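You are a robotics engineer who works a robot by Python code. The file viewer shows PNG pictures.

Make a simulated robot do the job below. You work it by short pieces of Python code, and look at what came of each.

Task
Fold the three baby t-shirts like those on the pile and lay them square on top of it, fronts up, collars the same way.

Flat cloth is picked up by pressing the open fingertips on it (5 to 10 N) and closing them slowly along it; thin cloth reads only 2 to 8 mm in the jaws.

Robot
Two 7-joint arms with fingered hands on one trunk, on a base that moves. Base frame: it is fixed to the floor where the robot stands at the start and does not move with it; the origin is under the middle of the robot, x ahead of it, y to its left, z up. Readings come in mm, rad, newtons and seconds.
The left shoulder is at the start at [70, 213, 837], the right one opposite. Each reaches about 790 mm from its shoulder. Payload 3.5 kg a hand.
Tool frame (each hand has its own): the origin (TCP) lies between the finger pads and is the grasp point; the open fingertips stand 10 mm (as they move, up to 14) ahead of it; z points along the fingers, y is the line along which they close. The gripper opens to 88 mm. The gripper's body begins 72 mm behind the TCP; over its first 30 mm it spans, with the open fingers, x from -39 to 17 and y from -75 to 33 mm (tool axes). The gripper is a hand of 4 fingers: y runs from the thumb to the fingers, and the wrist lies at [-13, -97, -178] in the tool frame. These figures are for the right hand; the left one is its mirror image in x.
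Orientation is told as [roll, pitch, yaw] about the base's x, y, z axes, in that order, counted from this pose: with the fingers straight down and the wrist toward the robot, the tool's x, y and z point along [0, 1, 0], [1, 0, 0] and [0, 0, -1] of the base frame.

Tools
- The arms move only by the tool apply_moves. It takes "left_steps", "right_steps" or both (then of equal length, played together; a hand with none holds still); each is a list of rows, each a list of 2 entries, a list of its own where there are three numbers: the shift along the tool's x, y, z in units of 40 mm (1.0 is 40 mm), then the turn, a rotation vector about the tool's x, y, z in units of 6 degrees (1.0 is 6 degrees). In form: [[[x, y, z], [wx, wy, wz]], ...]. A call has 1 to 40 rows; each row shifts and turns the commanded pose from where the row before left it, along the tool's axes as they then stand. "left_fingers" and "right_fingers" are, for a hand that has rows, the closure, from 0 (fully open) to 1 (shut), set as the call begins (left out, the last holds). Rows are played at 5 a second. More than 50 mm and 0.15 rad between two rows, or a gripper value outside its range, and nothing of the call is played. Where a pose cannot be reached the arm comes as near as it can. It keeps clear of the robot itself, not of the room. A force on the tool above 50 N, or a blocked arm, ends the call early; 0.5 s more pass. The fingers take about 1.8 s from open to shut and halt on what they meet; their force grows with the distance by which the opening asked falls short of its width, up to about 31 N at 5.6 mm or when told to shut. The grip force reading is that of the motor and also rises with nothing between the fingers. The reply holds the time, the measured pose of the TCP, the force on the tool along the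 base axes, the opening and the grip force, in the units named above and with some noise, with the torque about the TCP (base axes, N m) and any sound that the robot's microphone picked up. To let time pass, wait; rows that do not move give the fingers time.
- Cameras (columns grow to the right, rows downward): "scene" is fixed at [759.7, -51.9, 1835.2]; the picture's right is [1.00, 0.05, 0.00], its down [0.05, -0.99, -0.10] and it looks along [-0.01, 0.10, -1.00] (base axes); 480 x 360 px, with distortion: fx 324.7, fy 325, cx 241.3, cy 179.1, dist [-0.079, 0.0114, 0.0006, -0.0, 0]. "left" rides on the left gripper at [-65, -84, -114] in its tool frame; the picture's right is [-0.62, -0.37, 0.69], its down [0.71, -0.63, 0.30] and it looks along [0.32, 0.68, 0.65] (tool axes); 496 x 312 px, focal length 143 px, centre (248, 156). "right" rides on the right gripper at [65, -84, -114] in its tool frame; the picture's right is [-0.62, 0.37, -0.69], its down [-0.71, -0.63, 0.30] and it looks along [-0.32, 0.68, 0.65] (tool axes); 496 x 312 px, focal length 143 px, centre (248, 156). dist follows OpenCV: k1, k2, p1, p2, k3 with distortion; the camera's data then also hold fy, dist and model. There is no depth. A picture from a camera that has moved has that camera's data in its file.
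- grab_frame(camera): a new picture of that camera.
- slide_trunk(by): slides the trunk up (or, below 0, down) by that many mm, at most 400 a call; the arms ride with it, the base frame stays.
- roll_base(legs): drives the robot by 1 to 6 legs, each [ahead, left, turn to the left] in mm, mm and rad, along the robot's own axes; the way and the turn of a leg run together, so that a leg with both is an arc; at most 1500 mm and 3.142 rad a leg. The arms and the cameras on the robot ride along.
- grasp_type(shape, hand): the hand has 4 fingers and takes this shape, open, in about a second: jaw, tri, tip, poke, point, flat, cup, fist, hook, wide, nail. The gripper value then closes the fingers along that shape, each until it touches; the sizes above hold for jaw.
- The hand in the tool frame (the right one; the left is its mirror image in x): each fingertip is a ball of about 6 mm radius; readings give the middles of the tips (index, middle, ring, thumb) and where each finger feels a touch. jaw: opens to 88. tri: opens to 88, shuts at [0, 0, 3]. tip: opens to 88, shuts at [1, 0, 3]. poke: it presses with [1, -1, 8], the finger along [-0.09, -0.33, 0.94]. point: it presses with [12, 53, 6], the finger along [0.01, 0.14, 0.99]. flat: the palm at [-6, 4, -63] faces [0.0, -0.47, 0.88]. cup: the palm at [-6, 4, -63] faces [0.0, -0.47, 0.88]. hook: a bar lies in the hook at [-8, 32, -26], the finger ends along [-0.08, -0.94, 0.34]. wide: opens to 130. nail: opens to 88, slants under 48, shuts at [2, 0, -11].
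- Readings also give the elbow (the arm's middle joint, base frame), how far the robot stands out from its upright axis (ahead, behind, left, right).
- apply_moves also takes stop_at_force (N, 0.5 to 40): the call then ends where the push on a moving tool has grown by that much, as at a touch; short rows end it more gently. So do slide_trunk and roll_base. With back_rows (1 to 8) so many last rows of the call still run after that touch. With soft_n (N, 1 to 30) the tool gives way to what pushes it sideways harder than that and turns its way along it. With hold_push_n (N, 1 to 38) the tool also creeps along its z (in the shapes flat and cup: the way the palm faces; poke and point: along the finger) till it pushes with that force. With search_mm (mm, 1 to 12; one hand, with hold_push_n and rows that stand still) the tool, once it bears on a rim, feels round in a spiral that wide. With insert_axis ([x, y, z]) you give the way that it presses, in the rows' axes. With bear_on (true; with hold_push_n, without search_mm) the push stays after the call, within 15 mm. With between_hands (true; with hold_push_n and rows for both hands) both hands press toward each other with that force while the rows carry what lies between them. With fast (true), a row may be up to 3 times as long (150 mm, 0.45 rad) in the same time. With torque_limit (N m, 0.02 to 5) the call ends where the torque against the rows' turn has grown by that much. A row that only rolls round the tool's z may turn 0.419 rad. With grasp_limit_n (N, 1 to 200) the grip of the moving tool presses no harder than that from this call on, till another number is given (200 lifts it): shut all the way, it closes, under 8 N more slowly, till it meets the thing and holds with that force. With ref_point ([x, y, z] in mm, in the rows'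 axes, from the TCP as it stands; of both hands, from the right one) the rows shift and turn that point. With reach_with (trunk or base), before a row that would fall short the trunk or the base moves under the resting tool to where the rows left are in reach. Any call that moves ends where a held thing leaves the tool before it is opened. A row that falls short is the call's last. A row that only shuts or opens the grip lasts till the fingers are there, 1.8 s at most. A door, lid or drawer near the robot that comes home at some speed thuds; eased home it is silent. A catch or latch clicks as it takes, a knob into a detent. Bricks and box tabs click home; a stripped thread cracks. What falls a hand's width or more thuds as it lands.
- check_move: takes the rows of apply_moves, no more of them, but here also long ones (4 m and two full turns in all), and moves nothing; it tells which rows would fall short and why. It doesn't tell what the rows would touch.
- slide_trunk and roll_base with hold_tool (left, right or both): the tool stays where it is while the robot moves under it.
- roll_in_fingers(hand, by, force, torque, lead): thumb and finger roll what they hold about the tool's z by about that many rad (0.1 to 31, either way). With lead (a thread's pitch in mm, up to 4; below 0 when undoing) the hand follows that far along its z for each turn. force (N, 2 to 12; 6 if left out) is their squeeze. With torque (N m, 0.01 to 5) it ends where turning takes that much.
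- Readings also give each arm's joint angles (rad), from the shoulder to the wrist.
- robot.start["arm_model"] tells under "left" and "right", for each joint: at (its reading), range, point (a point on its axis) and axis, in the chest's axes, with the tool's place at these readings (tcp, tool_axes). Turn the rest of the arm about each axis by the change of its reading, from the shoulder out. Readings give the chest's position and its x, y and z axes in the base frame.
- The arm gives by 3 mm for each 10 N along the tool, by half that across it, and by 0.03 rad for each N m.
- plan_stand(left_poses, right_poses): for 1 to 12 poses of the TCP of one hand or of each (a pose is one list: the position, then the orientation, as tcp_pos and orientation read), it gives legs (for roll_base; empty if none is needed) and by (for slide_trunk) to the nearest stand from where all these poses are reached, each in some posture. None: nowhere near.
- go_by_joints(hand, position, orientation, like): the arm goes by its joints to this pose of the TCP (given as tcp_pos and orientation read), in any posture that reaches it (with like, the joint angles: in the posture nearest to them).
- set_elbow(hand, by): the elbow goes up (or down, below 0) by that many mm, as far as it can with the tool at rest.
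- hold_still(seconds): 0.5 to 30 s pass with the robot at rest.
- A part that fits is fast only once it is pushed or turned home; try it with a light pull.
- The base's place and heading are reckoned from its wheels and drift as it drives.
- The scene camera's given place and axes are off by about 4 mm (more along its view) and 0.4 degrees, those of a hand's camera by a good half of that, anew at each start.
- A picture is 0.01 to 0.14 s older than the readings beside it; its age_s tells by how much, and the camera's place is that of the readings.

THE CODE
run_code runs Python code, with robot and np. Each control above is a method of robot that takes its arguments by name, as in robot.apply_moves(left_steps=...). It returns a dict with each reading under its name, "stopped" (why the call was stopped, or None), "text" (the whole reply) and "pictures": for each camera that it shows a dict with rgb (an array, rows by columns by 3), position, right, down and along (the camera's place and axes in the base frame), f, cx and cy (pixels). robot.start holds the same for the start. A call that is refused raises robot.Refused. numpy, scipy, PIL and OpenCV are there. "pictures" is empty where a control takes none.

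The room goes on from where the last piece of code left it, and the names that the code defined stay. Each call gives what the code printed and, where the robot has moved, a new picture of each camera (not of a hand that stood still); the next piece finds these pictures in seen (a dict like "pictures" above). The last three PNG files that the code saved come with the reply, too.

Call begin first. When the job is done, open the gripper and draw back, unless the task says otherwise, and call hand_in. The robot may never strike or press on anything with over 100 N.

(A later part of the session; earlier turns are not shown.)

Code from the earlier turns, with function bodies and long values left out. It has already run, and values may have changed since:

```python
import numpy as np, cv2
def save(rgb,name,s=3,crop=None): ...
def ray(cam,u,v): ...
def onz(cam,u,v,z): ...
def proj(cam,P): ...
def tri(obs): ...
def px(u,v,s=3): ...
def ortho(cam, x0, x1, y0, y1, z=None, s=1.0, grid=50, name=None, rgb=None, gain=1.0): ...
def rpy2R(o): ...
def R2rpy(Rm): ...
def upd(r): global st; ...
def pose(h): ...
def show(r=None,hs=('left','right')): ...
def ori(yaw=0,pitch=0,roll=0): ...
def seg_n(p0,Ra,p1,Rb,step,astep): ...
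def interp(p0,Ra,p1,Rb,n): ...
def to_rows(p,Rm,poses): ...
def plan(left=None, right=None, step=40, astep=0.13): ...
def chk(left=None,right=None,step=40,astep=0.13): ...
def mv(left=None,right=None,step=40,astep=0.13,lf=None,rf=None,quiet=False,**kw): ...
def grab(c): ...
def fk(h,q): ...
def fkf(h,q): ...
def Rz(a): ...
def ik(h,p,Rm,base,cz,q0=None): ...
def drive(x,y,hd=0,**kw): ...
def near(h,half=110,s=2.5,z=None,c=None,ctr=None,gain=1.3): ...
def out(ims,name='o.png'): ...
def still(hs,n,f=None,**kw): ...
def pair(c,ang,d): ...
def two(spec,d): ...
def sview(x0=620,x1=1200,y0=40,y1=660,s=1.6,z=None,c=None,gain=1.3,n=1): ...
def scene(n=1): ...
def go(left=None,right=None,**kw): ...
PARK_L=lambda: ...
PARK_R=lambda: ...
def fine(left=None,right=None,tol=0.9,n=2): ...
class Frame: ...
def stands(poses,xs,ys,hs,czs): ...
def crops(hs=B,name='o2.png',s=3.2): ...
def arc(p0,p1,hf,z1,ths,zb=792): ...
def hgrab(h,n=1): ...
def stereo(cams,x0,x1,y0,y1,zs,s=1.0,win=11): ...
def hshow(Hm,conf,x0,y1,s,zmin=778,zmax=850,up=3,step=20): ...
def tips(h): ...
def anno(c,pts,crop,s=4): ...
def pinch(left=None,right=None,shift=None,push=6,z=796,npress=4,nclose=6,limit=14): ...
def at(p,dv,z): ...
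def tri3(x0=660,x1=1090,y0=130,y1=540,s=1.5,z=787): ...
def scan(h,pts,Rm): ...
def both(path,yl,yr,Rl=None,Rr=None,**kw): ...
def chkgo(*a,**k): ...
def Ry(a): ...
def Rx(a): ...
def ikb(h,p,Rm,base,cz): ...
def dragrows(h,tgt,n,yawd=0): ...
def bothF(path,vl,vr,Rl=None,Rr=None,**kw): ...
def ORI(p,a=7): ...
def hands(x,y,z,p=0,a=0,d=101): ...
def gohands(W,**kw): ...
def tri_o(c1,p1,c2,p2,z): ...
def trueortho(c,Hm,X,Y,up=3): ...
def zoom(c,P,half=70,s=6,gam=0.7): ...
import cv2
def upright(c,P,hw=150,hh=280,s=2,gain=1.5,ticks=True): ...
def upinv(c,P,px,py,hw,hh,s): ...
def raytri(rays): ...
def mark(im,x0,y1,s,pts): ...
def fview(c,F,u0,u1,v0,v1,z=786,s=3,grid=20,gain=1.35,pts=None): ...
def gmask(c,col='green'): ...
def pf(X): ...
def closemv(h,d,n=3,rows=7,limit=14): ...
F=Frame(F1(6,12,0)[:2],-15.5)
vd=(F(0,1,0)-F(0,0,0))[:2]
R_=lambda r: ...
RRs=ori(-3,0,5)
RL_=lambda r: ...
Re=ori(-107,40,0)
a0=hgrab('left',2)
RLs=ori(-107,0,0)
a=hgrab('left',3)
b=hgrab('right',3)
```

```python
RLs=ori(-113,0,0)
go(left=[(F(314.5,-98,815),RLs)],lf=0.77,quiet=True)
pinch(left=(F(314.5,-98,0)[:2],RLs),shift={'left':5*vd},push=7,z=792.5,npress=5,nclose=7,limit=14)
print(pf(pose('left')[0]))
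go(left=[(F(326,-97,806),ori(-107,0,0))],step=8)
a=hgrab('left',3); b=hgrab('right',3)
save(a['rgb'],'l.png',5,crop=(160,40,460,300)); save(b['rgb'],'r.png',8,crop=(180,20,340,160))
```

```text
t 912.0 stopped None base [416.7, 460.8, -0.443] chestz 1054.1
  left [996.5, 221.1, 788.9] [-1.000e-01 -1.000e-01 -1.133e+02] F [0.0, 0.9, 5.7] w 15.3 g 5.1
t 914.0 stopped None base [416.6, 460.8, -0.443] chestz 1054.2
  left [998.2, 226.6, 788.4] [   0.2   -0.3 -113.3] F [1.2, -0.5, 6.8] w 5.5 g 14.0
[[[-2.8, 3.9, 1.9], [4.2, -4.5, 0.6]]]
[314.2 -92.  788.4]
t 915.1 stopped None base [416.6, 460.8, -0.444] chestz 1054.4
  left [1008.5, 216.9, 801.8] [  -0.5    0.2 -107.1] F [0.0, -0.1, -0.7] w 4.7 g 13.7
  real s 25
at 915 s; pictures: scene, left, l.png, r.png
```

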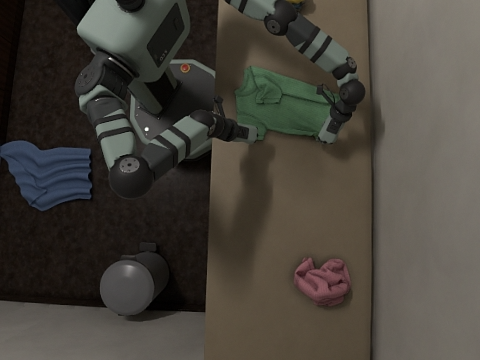

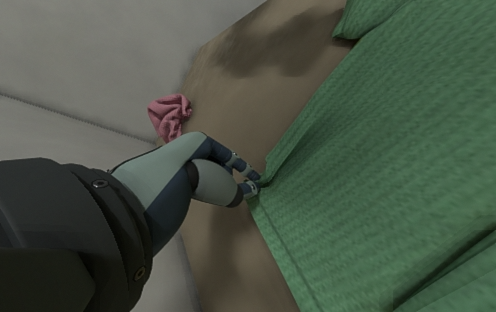

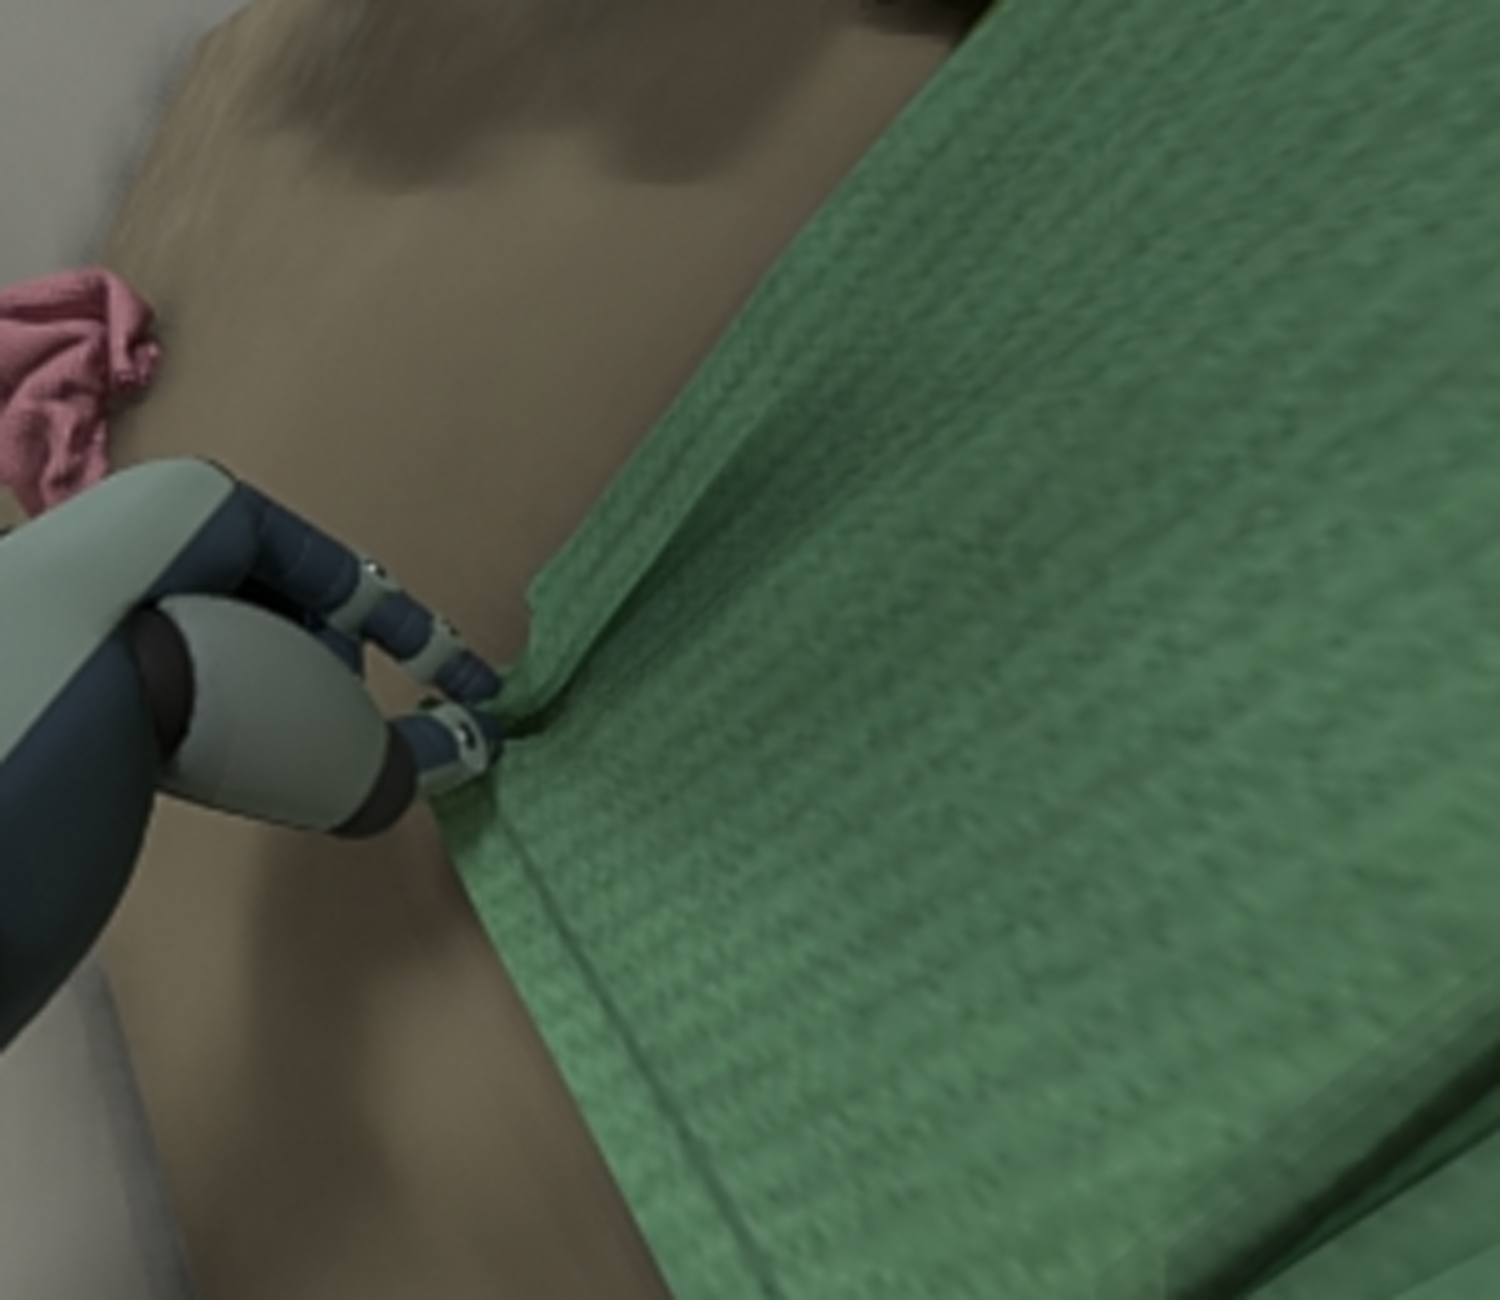

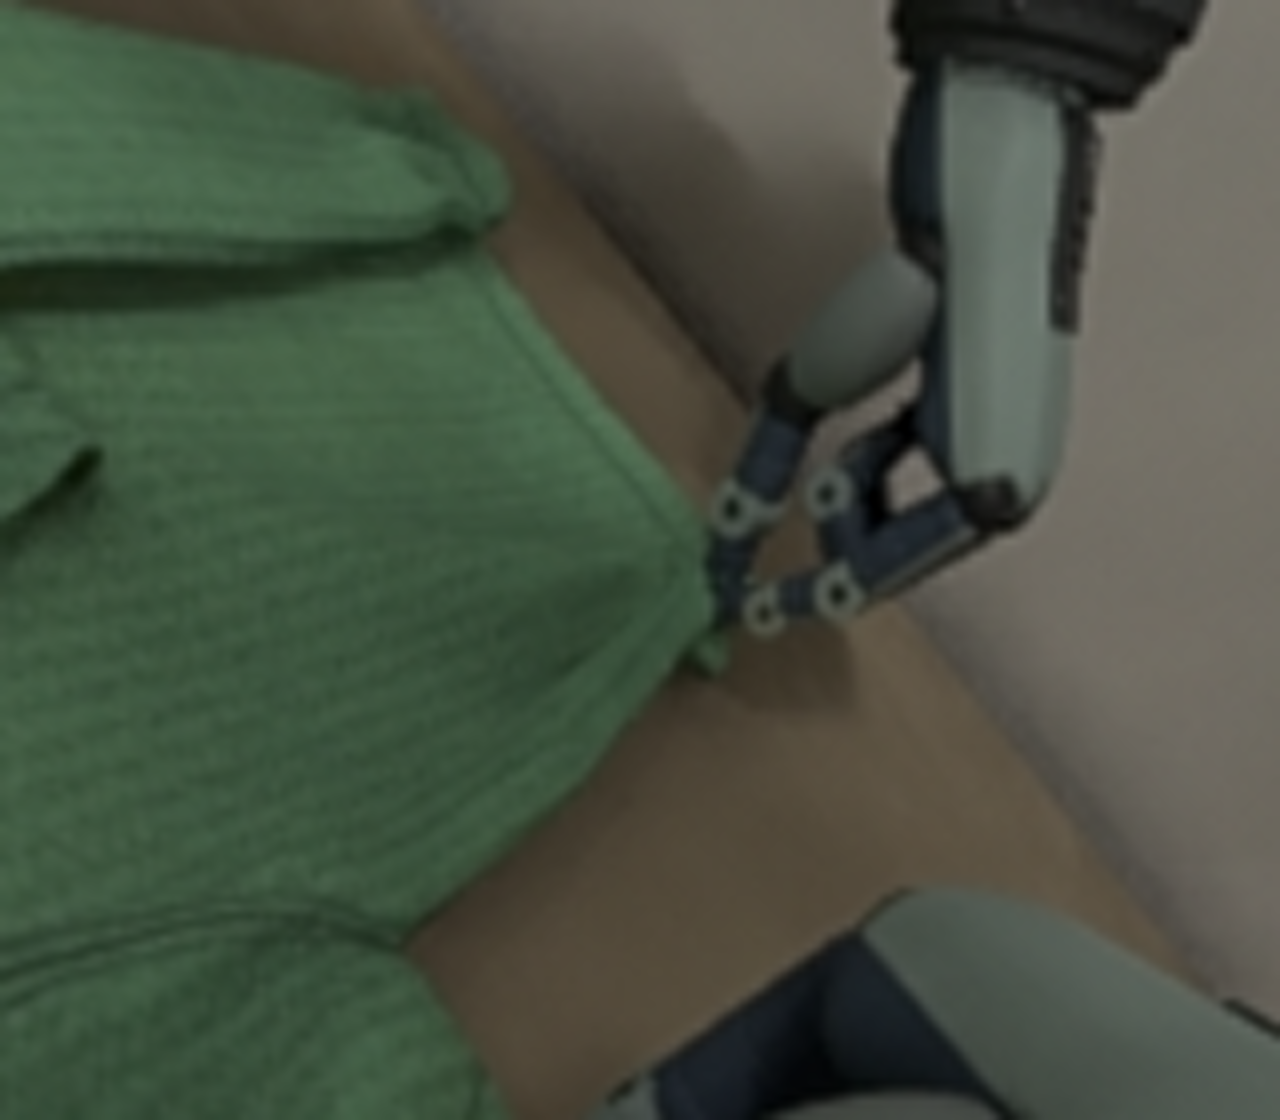

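```python
RP=lambda p: ori(-107,p,0)
go(left=[(F(336,-94,803),RP(0))],right=[(F(104,-170,815),RRs)],step=8,quiet=True)
L=[(F(336,-88,809),RP(-5)),(F(336,-80,816),RP(-10)),(F(336,-70,820),RP(-16)),(F(336,-62,817),RP(-22)),(F(336,-54,811),RP(-27)),(F(336,-49,805),RP(-30)),(F(336,-47,802),RP(-30))]
Rr_=[(F(104,-138,842),RRs),(F(103,-104,874),RRs),(F(103,-72,896),RRs),(F(102,-42,878),RRs),(F(101,-12,850),RRs),(F(100,12,826),RRs),(F(100,26,812),RRs)]
go(left=L,right=Rr_,step=12)
a=hgrab('left',3); b=hgrab('right',3); c=scene(2)
out([fview(b,F,-10,370,-140,120,s=2.5,z=790),fview(c,F,-10,370,-140,120,s=2.5,z=790)]); save(a['rgb'],'l.png',4,crop=(160,0,496,312)); save(b['rgb'],'r.png',4,crop=(20,20,380,312))
```

```text
t 922.2 stopped None base [416.6, 460.8, -0.444] chestz 1053.9
  left [1029.3, 264.9, 802.6] [ 1.00e-01 -2.96e+01 -1.07e+02] F [0.0, 0.5, -1.2] w 4.8 g 13.8
  right [822.9, 395.7, 810.2] [ 4.9  0.1 -3.1] F [-1.0, 0.1, 0.0] w 0.1 g 13.9
  real s 81
at 922 s; pictures: scene, right, left, o.png, l.png, r.png
```

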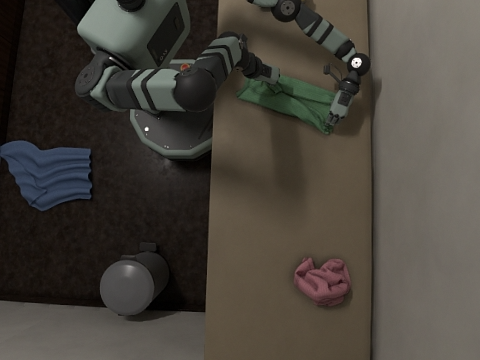

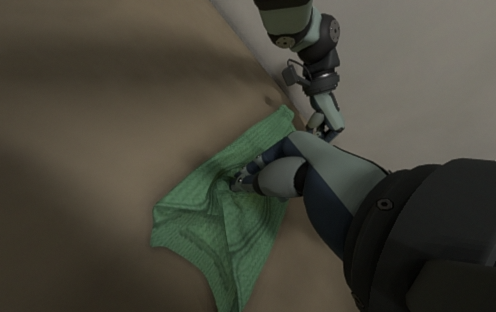

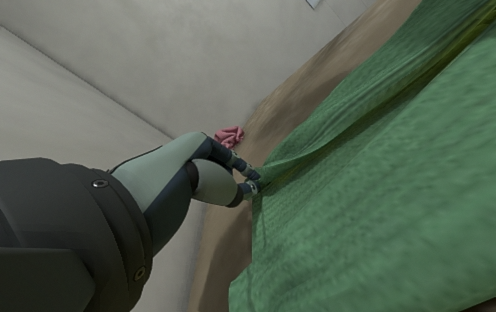

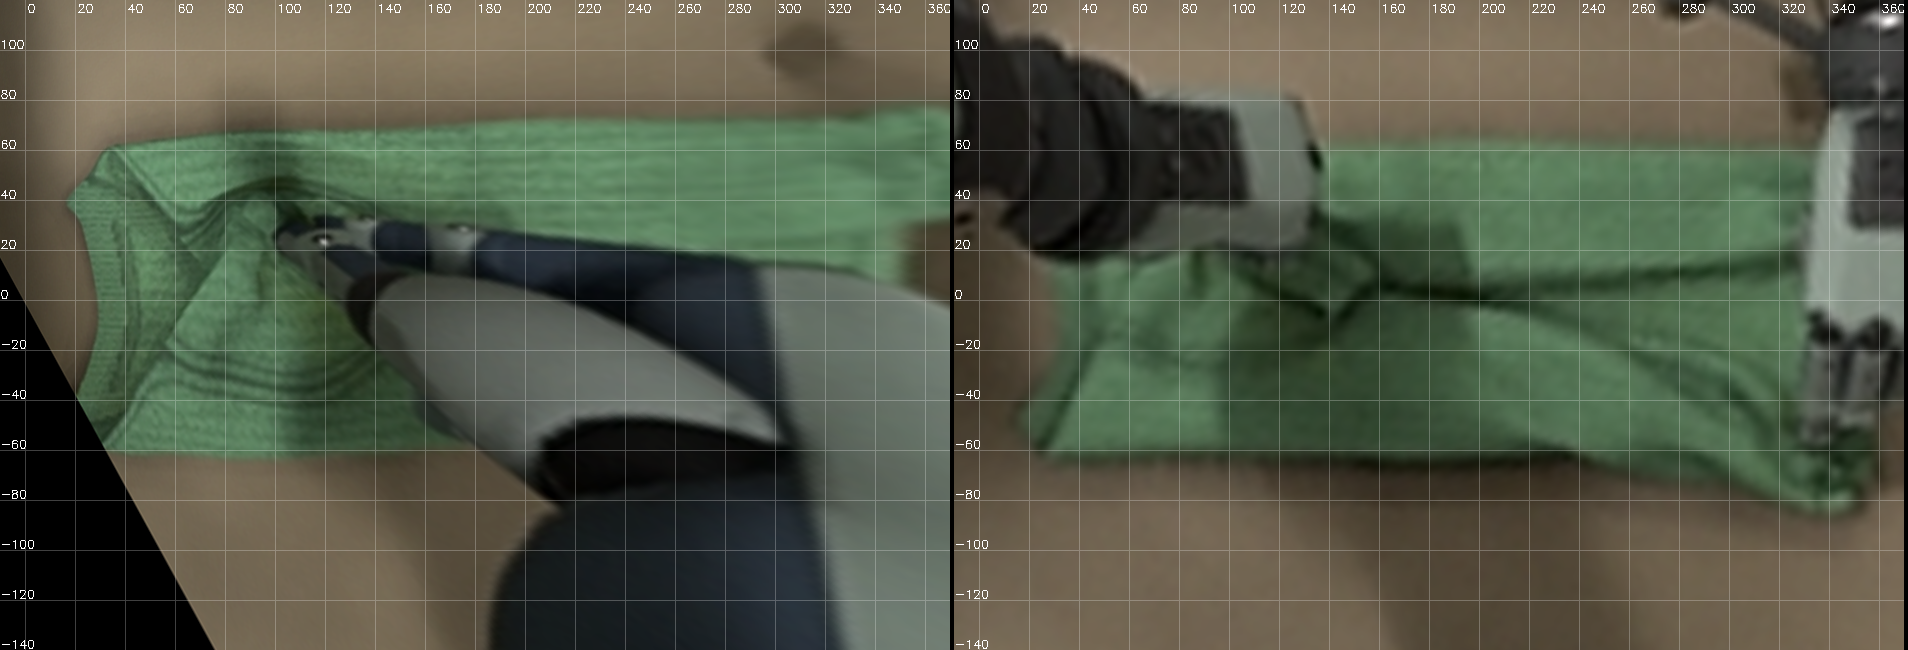

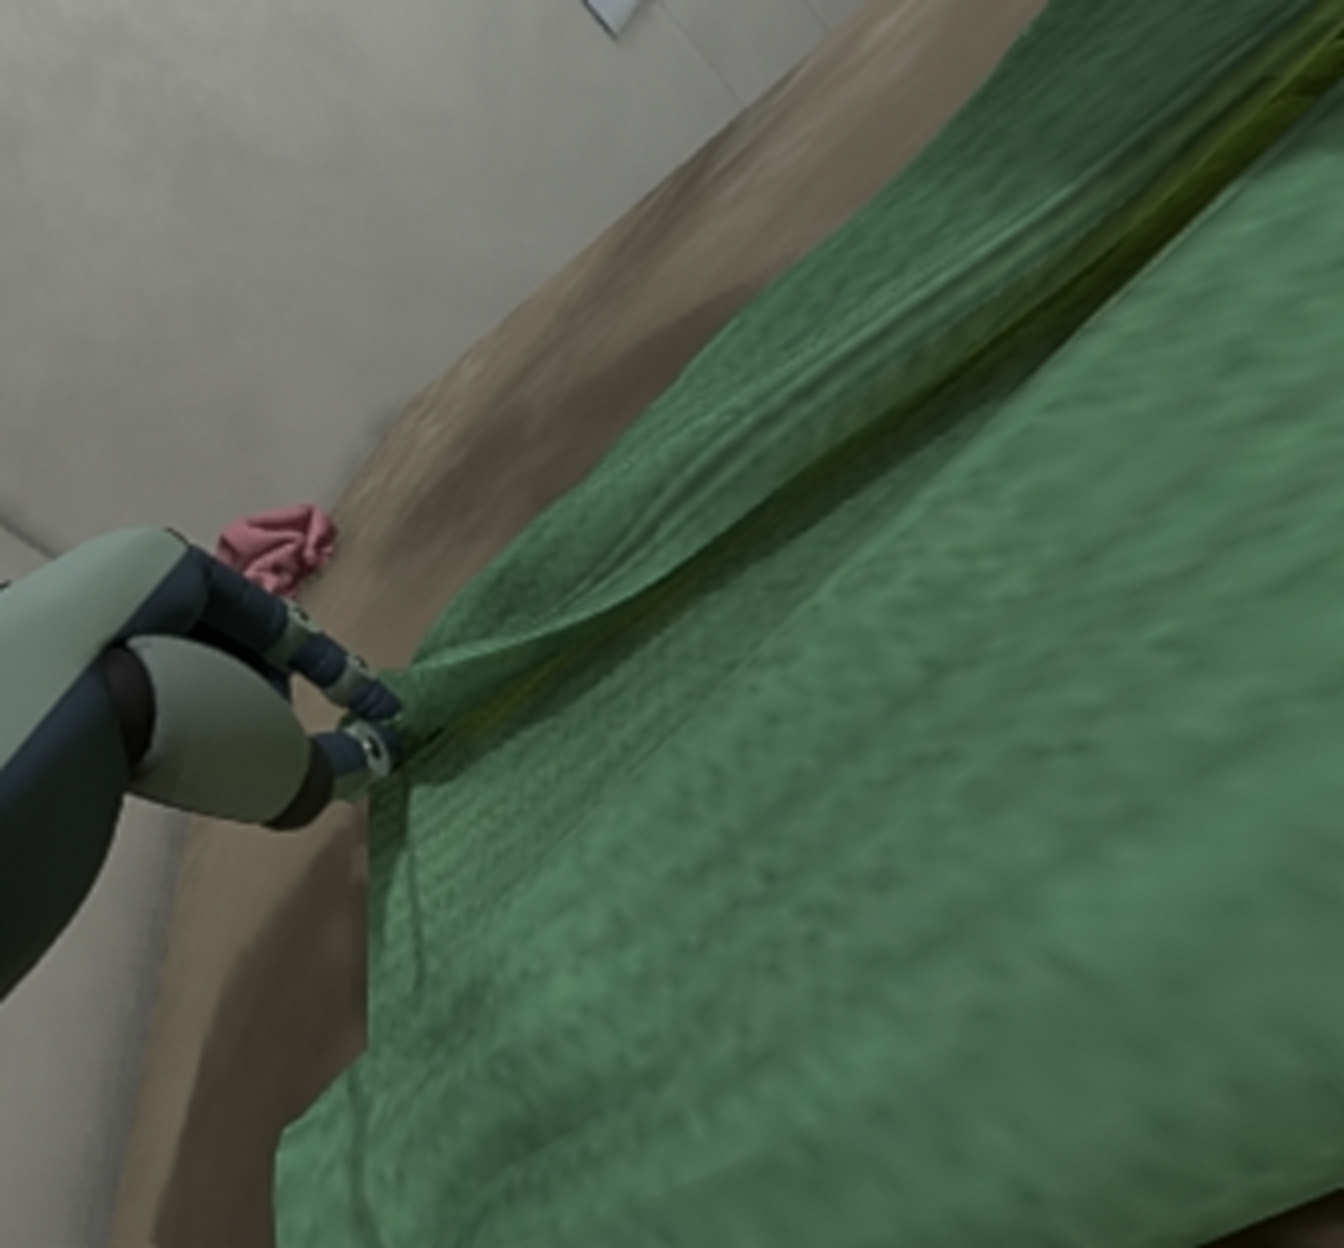

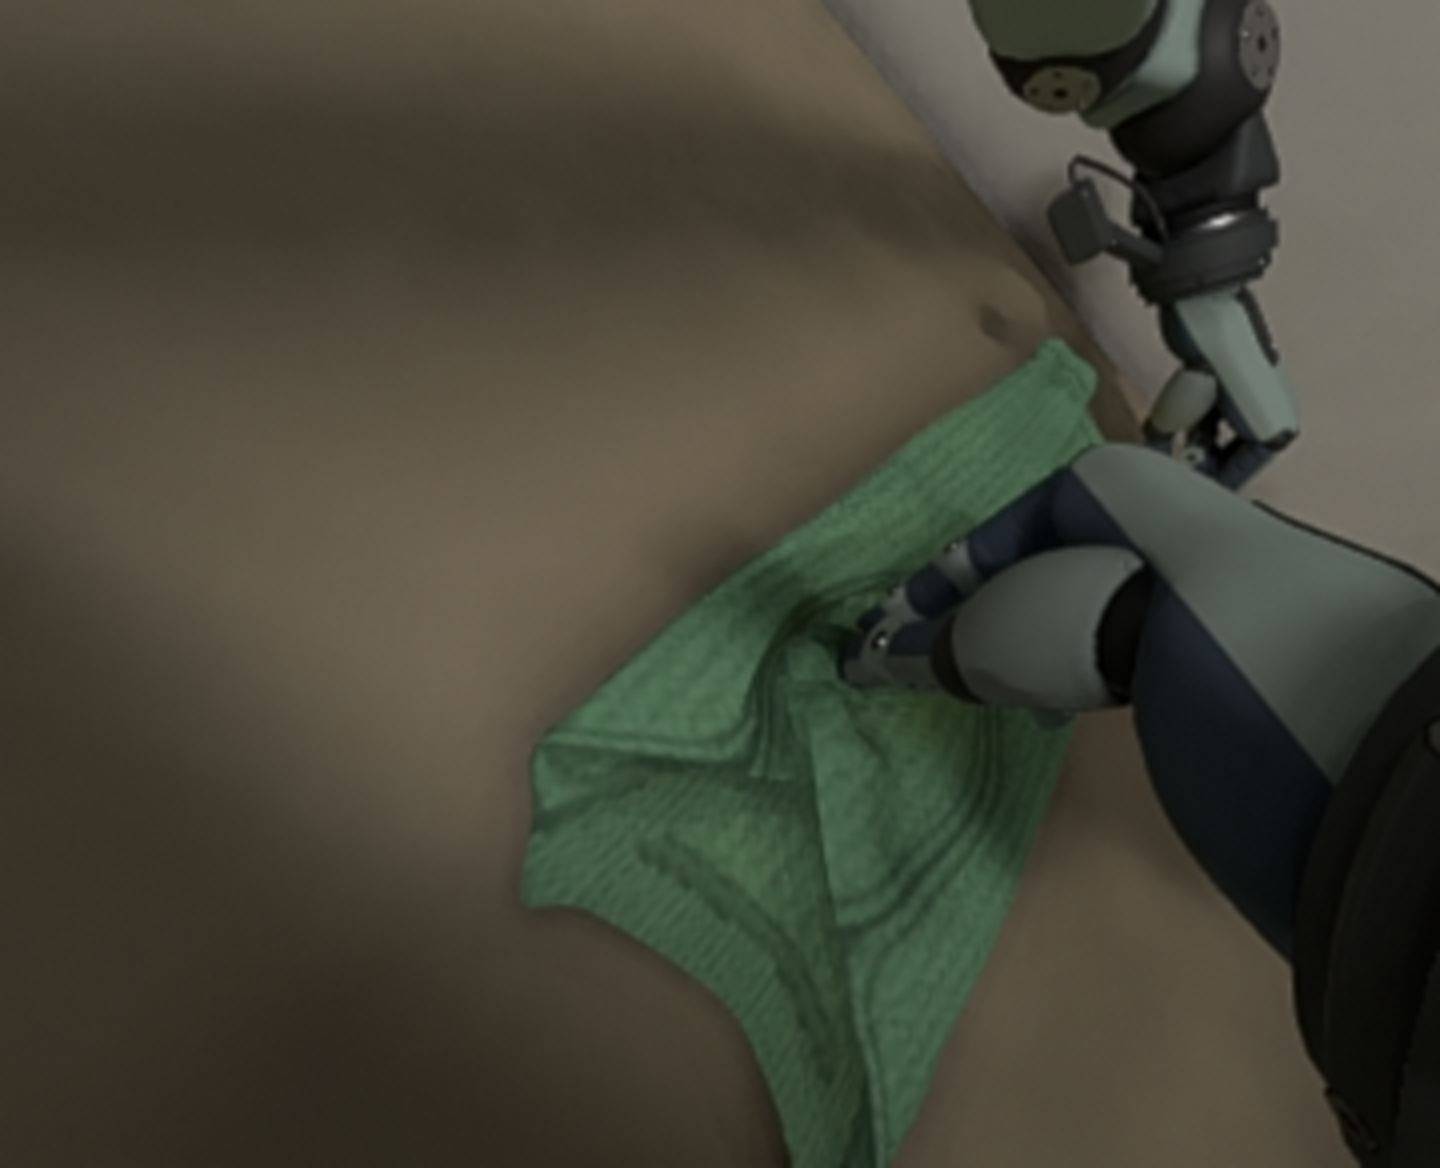

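```python
go(right=[(F(102,0,835),RRs),(F(103,-40,868),RRs),(F(104,-75,888),RRs),(F(105,-95,888),RRs)],step=13)
go(right=[(F(105,-68,875),RRs),(F(105,-40,850),RRs),(F(105,-15,826),RRs),(F(105,0,812),RRs)],step=12)
b=hgrab('right',3); c=scene(2)
out([fview(b,F,-10,370,-140,120,s=2.5,z=790),fview(c,F,-10,370,-140,120,s=2.5,z=790)]); save(b['rgb'],'r.png',4,crop=(20,20,380,312))
```

```text
t 925.4 stopped None base [416.6, 460.8, -0.444] chestz 1052.6
  right [796.5, 281.4, 888.6] [ 5.   0.1 -3.1] F [0.3, 0.3, 0.1] w 0.1 g 13.7
  real s 58
t 928.1 stopped None base [416.6, 460.8, -0.444] chestz 1054.1
  right [822.0, 371.3, 813.0] [ 4.9  0.1 -3.1] F [0.0, -0.1, 0.5] w 0.1 g 13.9
  real s 61
at 928 s; pictures: scene, right, o.png, r.png
```

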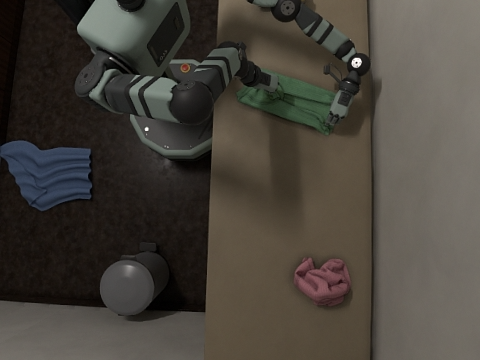

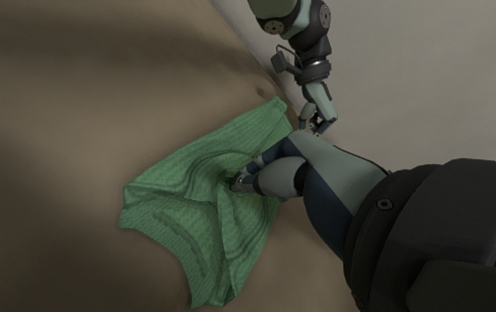

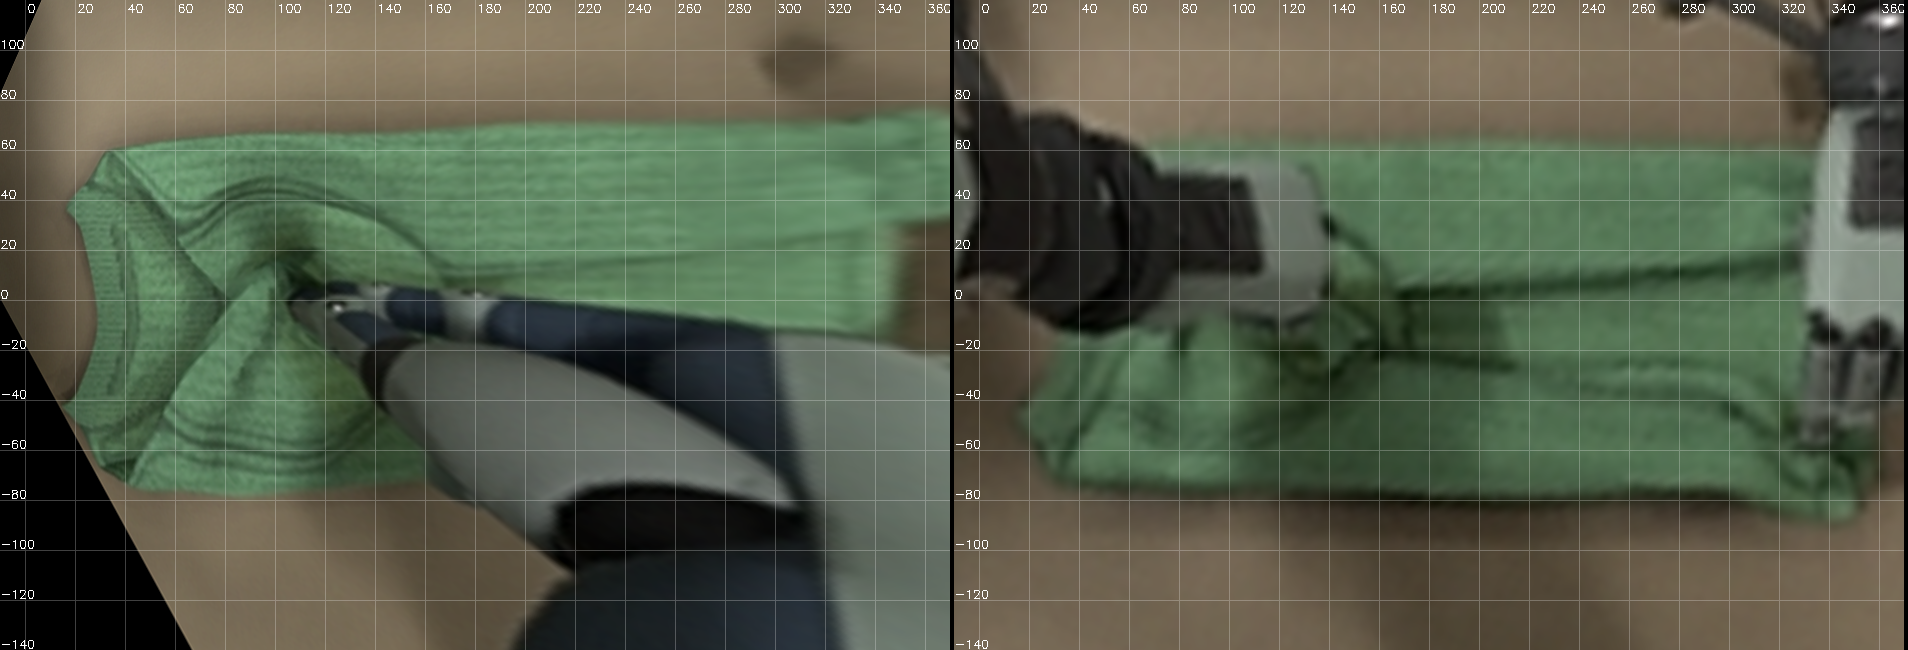

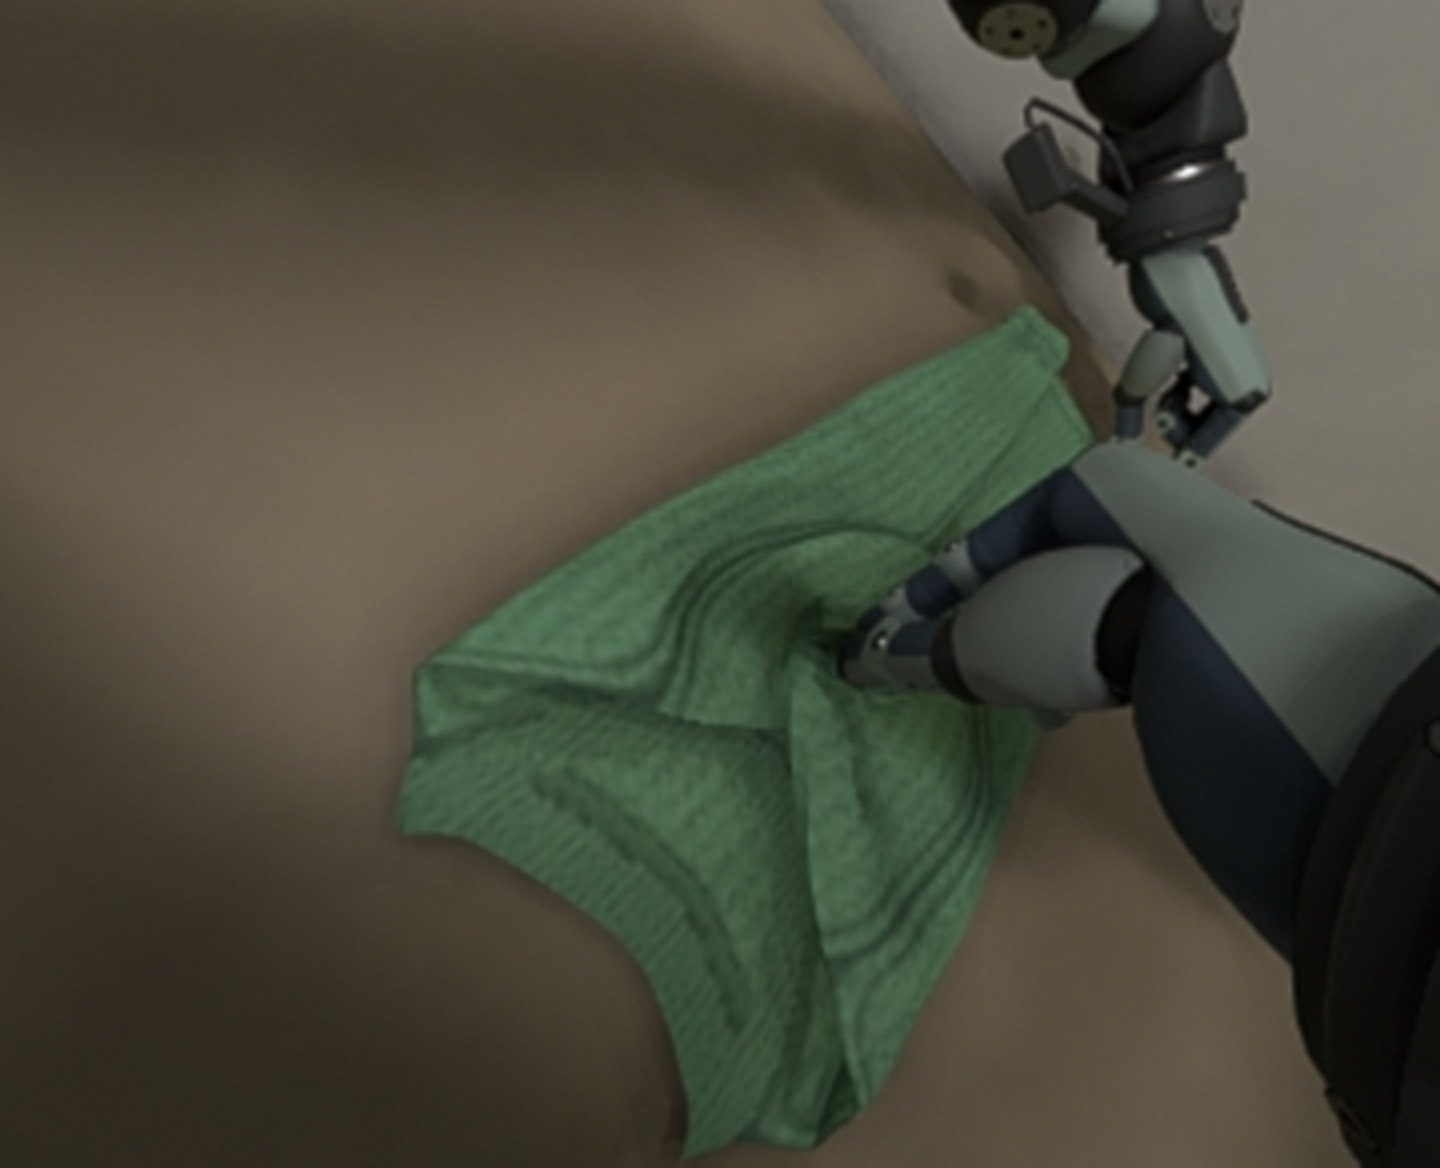

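```python
import inspect
show()
print(pf(pose('left')[0]),pf(pose('right')[0]))
```

```text
t 928.1 stopped None base [416.6, 460.8, -0.444] chestz 1054.1
  left [1029.5, 265.3, 802.5] [ 1.00e-01 -2.96e+01 -1.07e+02] F [-0.5, 0.2, -1.0] w 4.8 g 14.4
  right [822.0, 371.3, 813.0] [ 4.9  0.1 -3.1] F [0.0, -0.1, 0.5] w 0.1 g 13.9
[334.  -46.4 802.5] [1.057e+02 3.000e-01 8.130e+02]
at 928 s; pictures: none, as the robot has not moved
```

```python
c=scene(2); cl=hgrab('left',2); cr=hgrab('right',2)
out([fview(c,F,-20,400,-170,170,z=790,s=2.2)],'a.png')
out([fview(cl,F,180,400,-130,110,z=790,s=3,pts=tips('left')),fview(cr,F,-20,260,-130,110,z=790,s=3,pts=tips('right'))],'b.png')
out([cv2.resize(cl['rgb'],None,fx=2,fy=2),cv2.resize(cr['rgb'],None,fx=2,fy=2)],'c.png')
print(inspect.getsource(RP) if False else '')
```

```text
at 928 s; pictures: a.png, b.png, c.png
```

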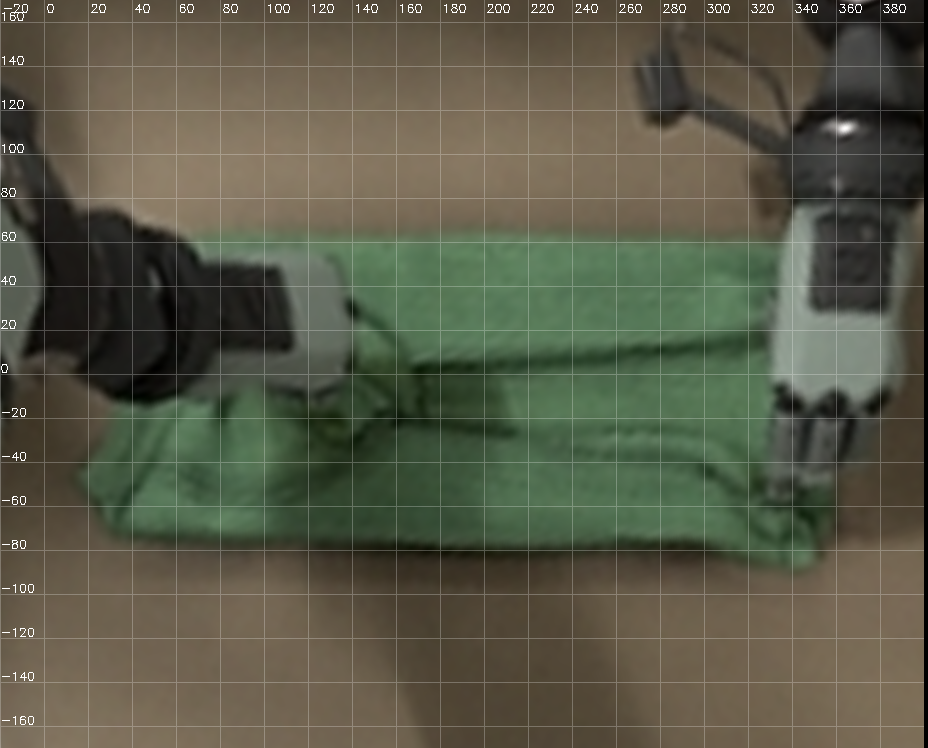

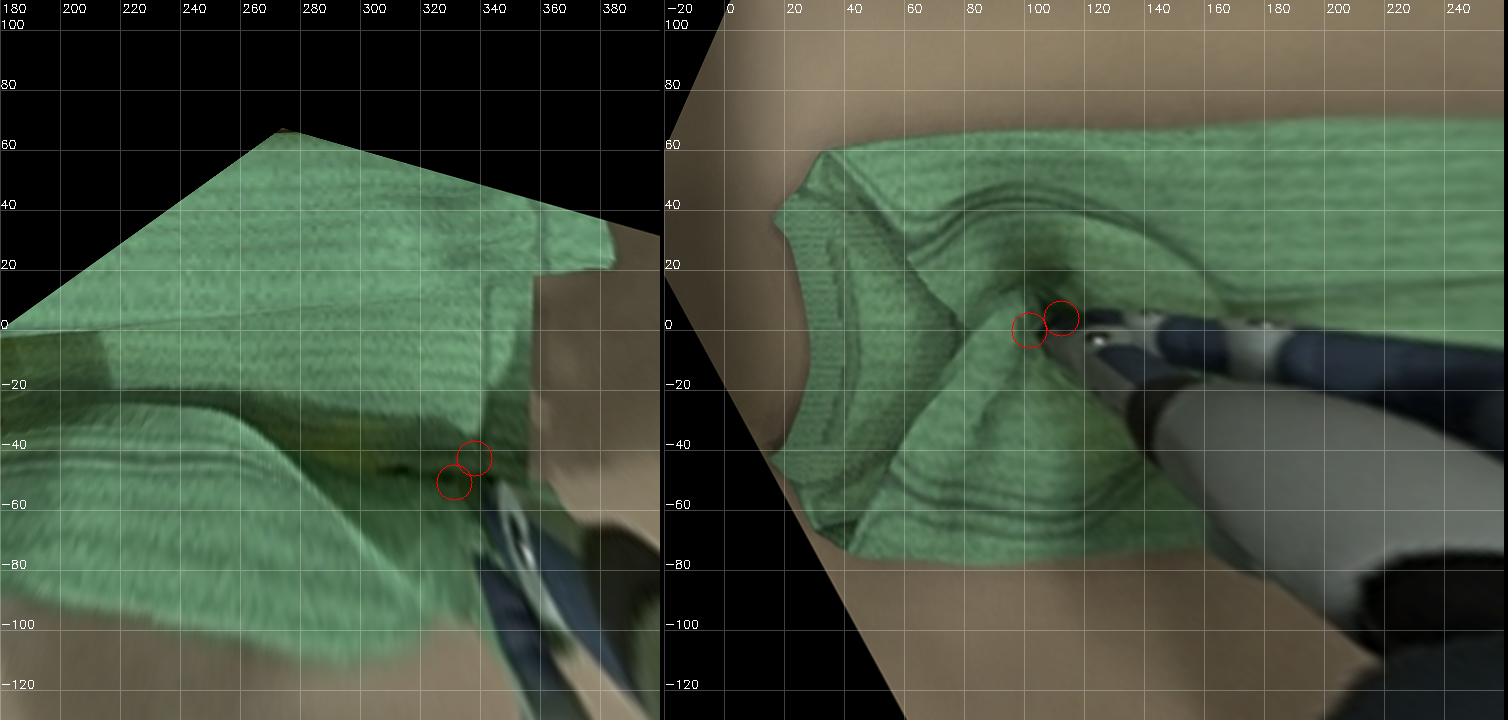

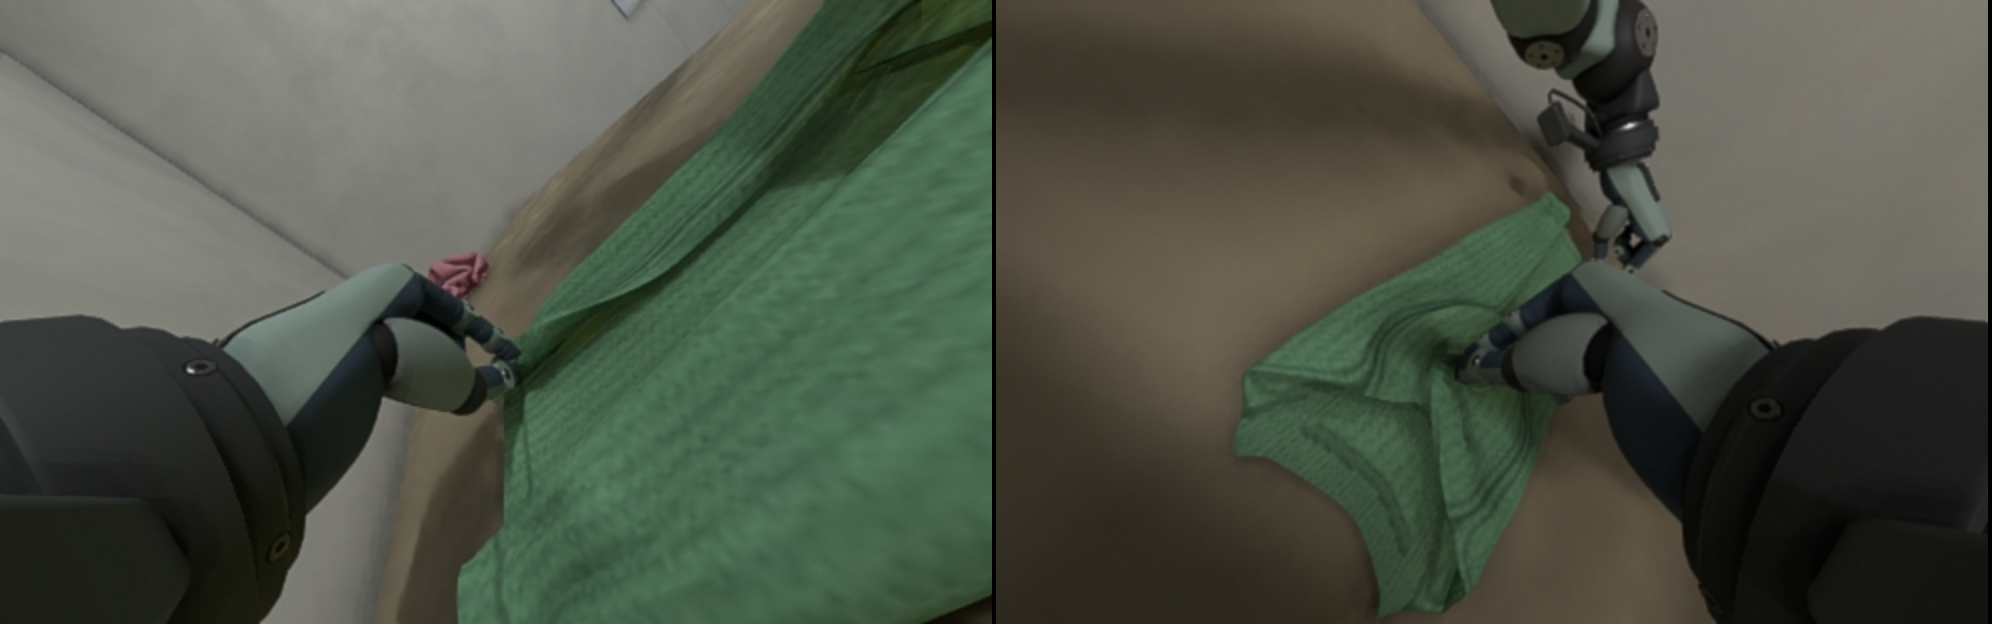

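```python
go(right=[(F(105,7,807),RRs)],step=8,quiet=True)
still(('right',),3,f=0.73)
go(right=[(F(105,7,830),RRs),(F(100,0,880),RRs)],step=15,quiet=True)
show()
cr=hgrab('right',2); cl=hgrab('left',2)
out([fview(cr,F,-20,380,-130,110,z=792,s=3)],'b.png')
out([cv2.resize(cl['rgb'],None,fx=2,fy=2),cv2.resize(cr['rgb'],None,fx=2,fy=2)],'c.png')
```

```text
t 931.9 stopped None base [416.6, 460.8, -0.444] chestz 1055.1
  left [1029.1, 265.1, 802.9] [ 1.00e-01 -2.96e+01 -1.07e+02] F [0.0, 0.1, -0.5] w 4.8 g 14.4
  right [816.4, 371.7, 879.9] [ 4.9  0.1 -3.1] F [-0.1, 0.1, -0.3] w 24.1 g 0.0
at 932 s; pictures: scene, right, b.png, c.png
```

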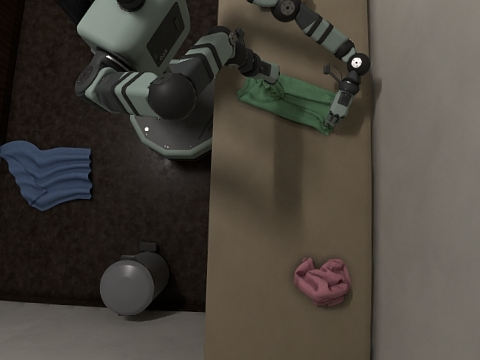

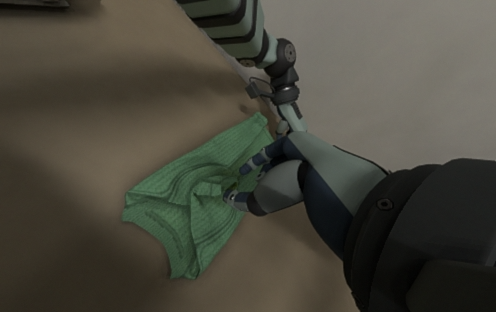

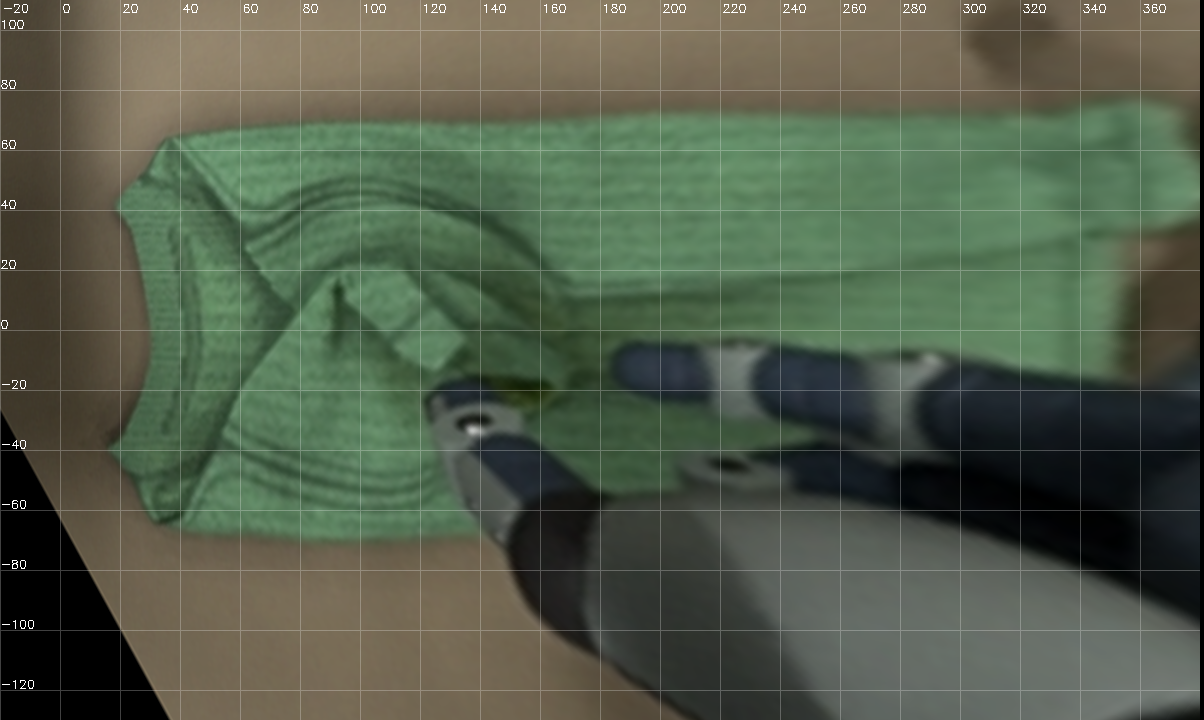

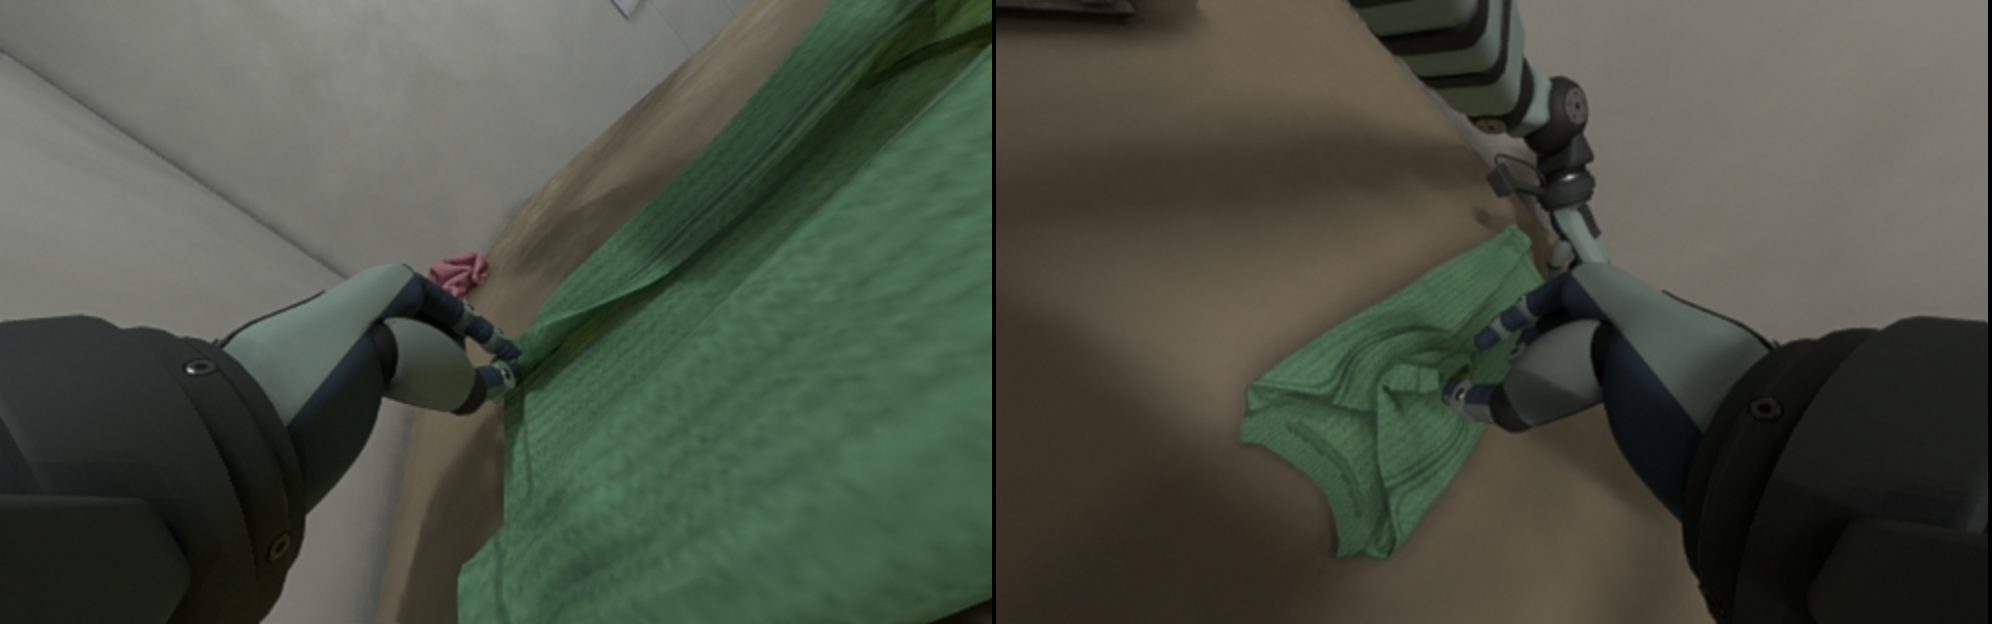

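```python
RV=ori(-40,-15,0)
print(chk(right=[(F(215,-150,880),RV)])['text'][:300])
go(right=[(F(150,-80,900),ori(-20,-5,0)),(F(235,-160,870),RV)],step=30,quiet=True)
show()
cr=hgrab('right',2)
out([fview(cr,F,200,400,-130,110,z=795,s=4,pts=tips('left'))],'b.png')
out([cv2.resize(cr['rgb'],None,fx=3,fy=3,interpolation=cv2.INTER_CUBIC)],'c.png')
```

```text
every row is in reach
right fingertips at the last pose, as now bent (base frame): [[902.0, 186.0, 882.0], [873.0, 201.0, 918.0], [861.0, 193.0, 923.0], [874.0, 209.0, 872.0]]
t 934.1 stopped None base [416.7, 460.8, -0.444] chestz 1054.5
  left [1029.6, 264.9, 802.6] [ 1.00e-01 -2.96e+01 -1.07e+02] F [-0.2, 0.2, 0.5] w 4.8 g 13.1
  right [905.4, 181.9, 868.5] [  0.2 -14.7 -39.8] F [-0.3, -0.4, -0.4] w 24.1 g 0.2
at 934 s; pictures: scene, right, b.png, c.png
```

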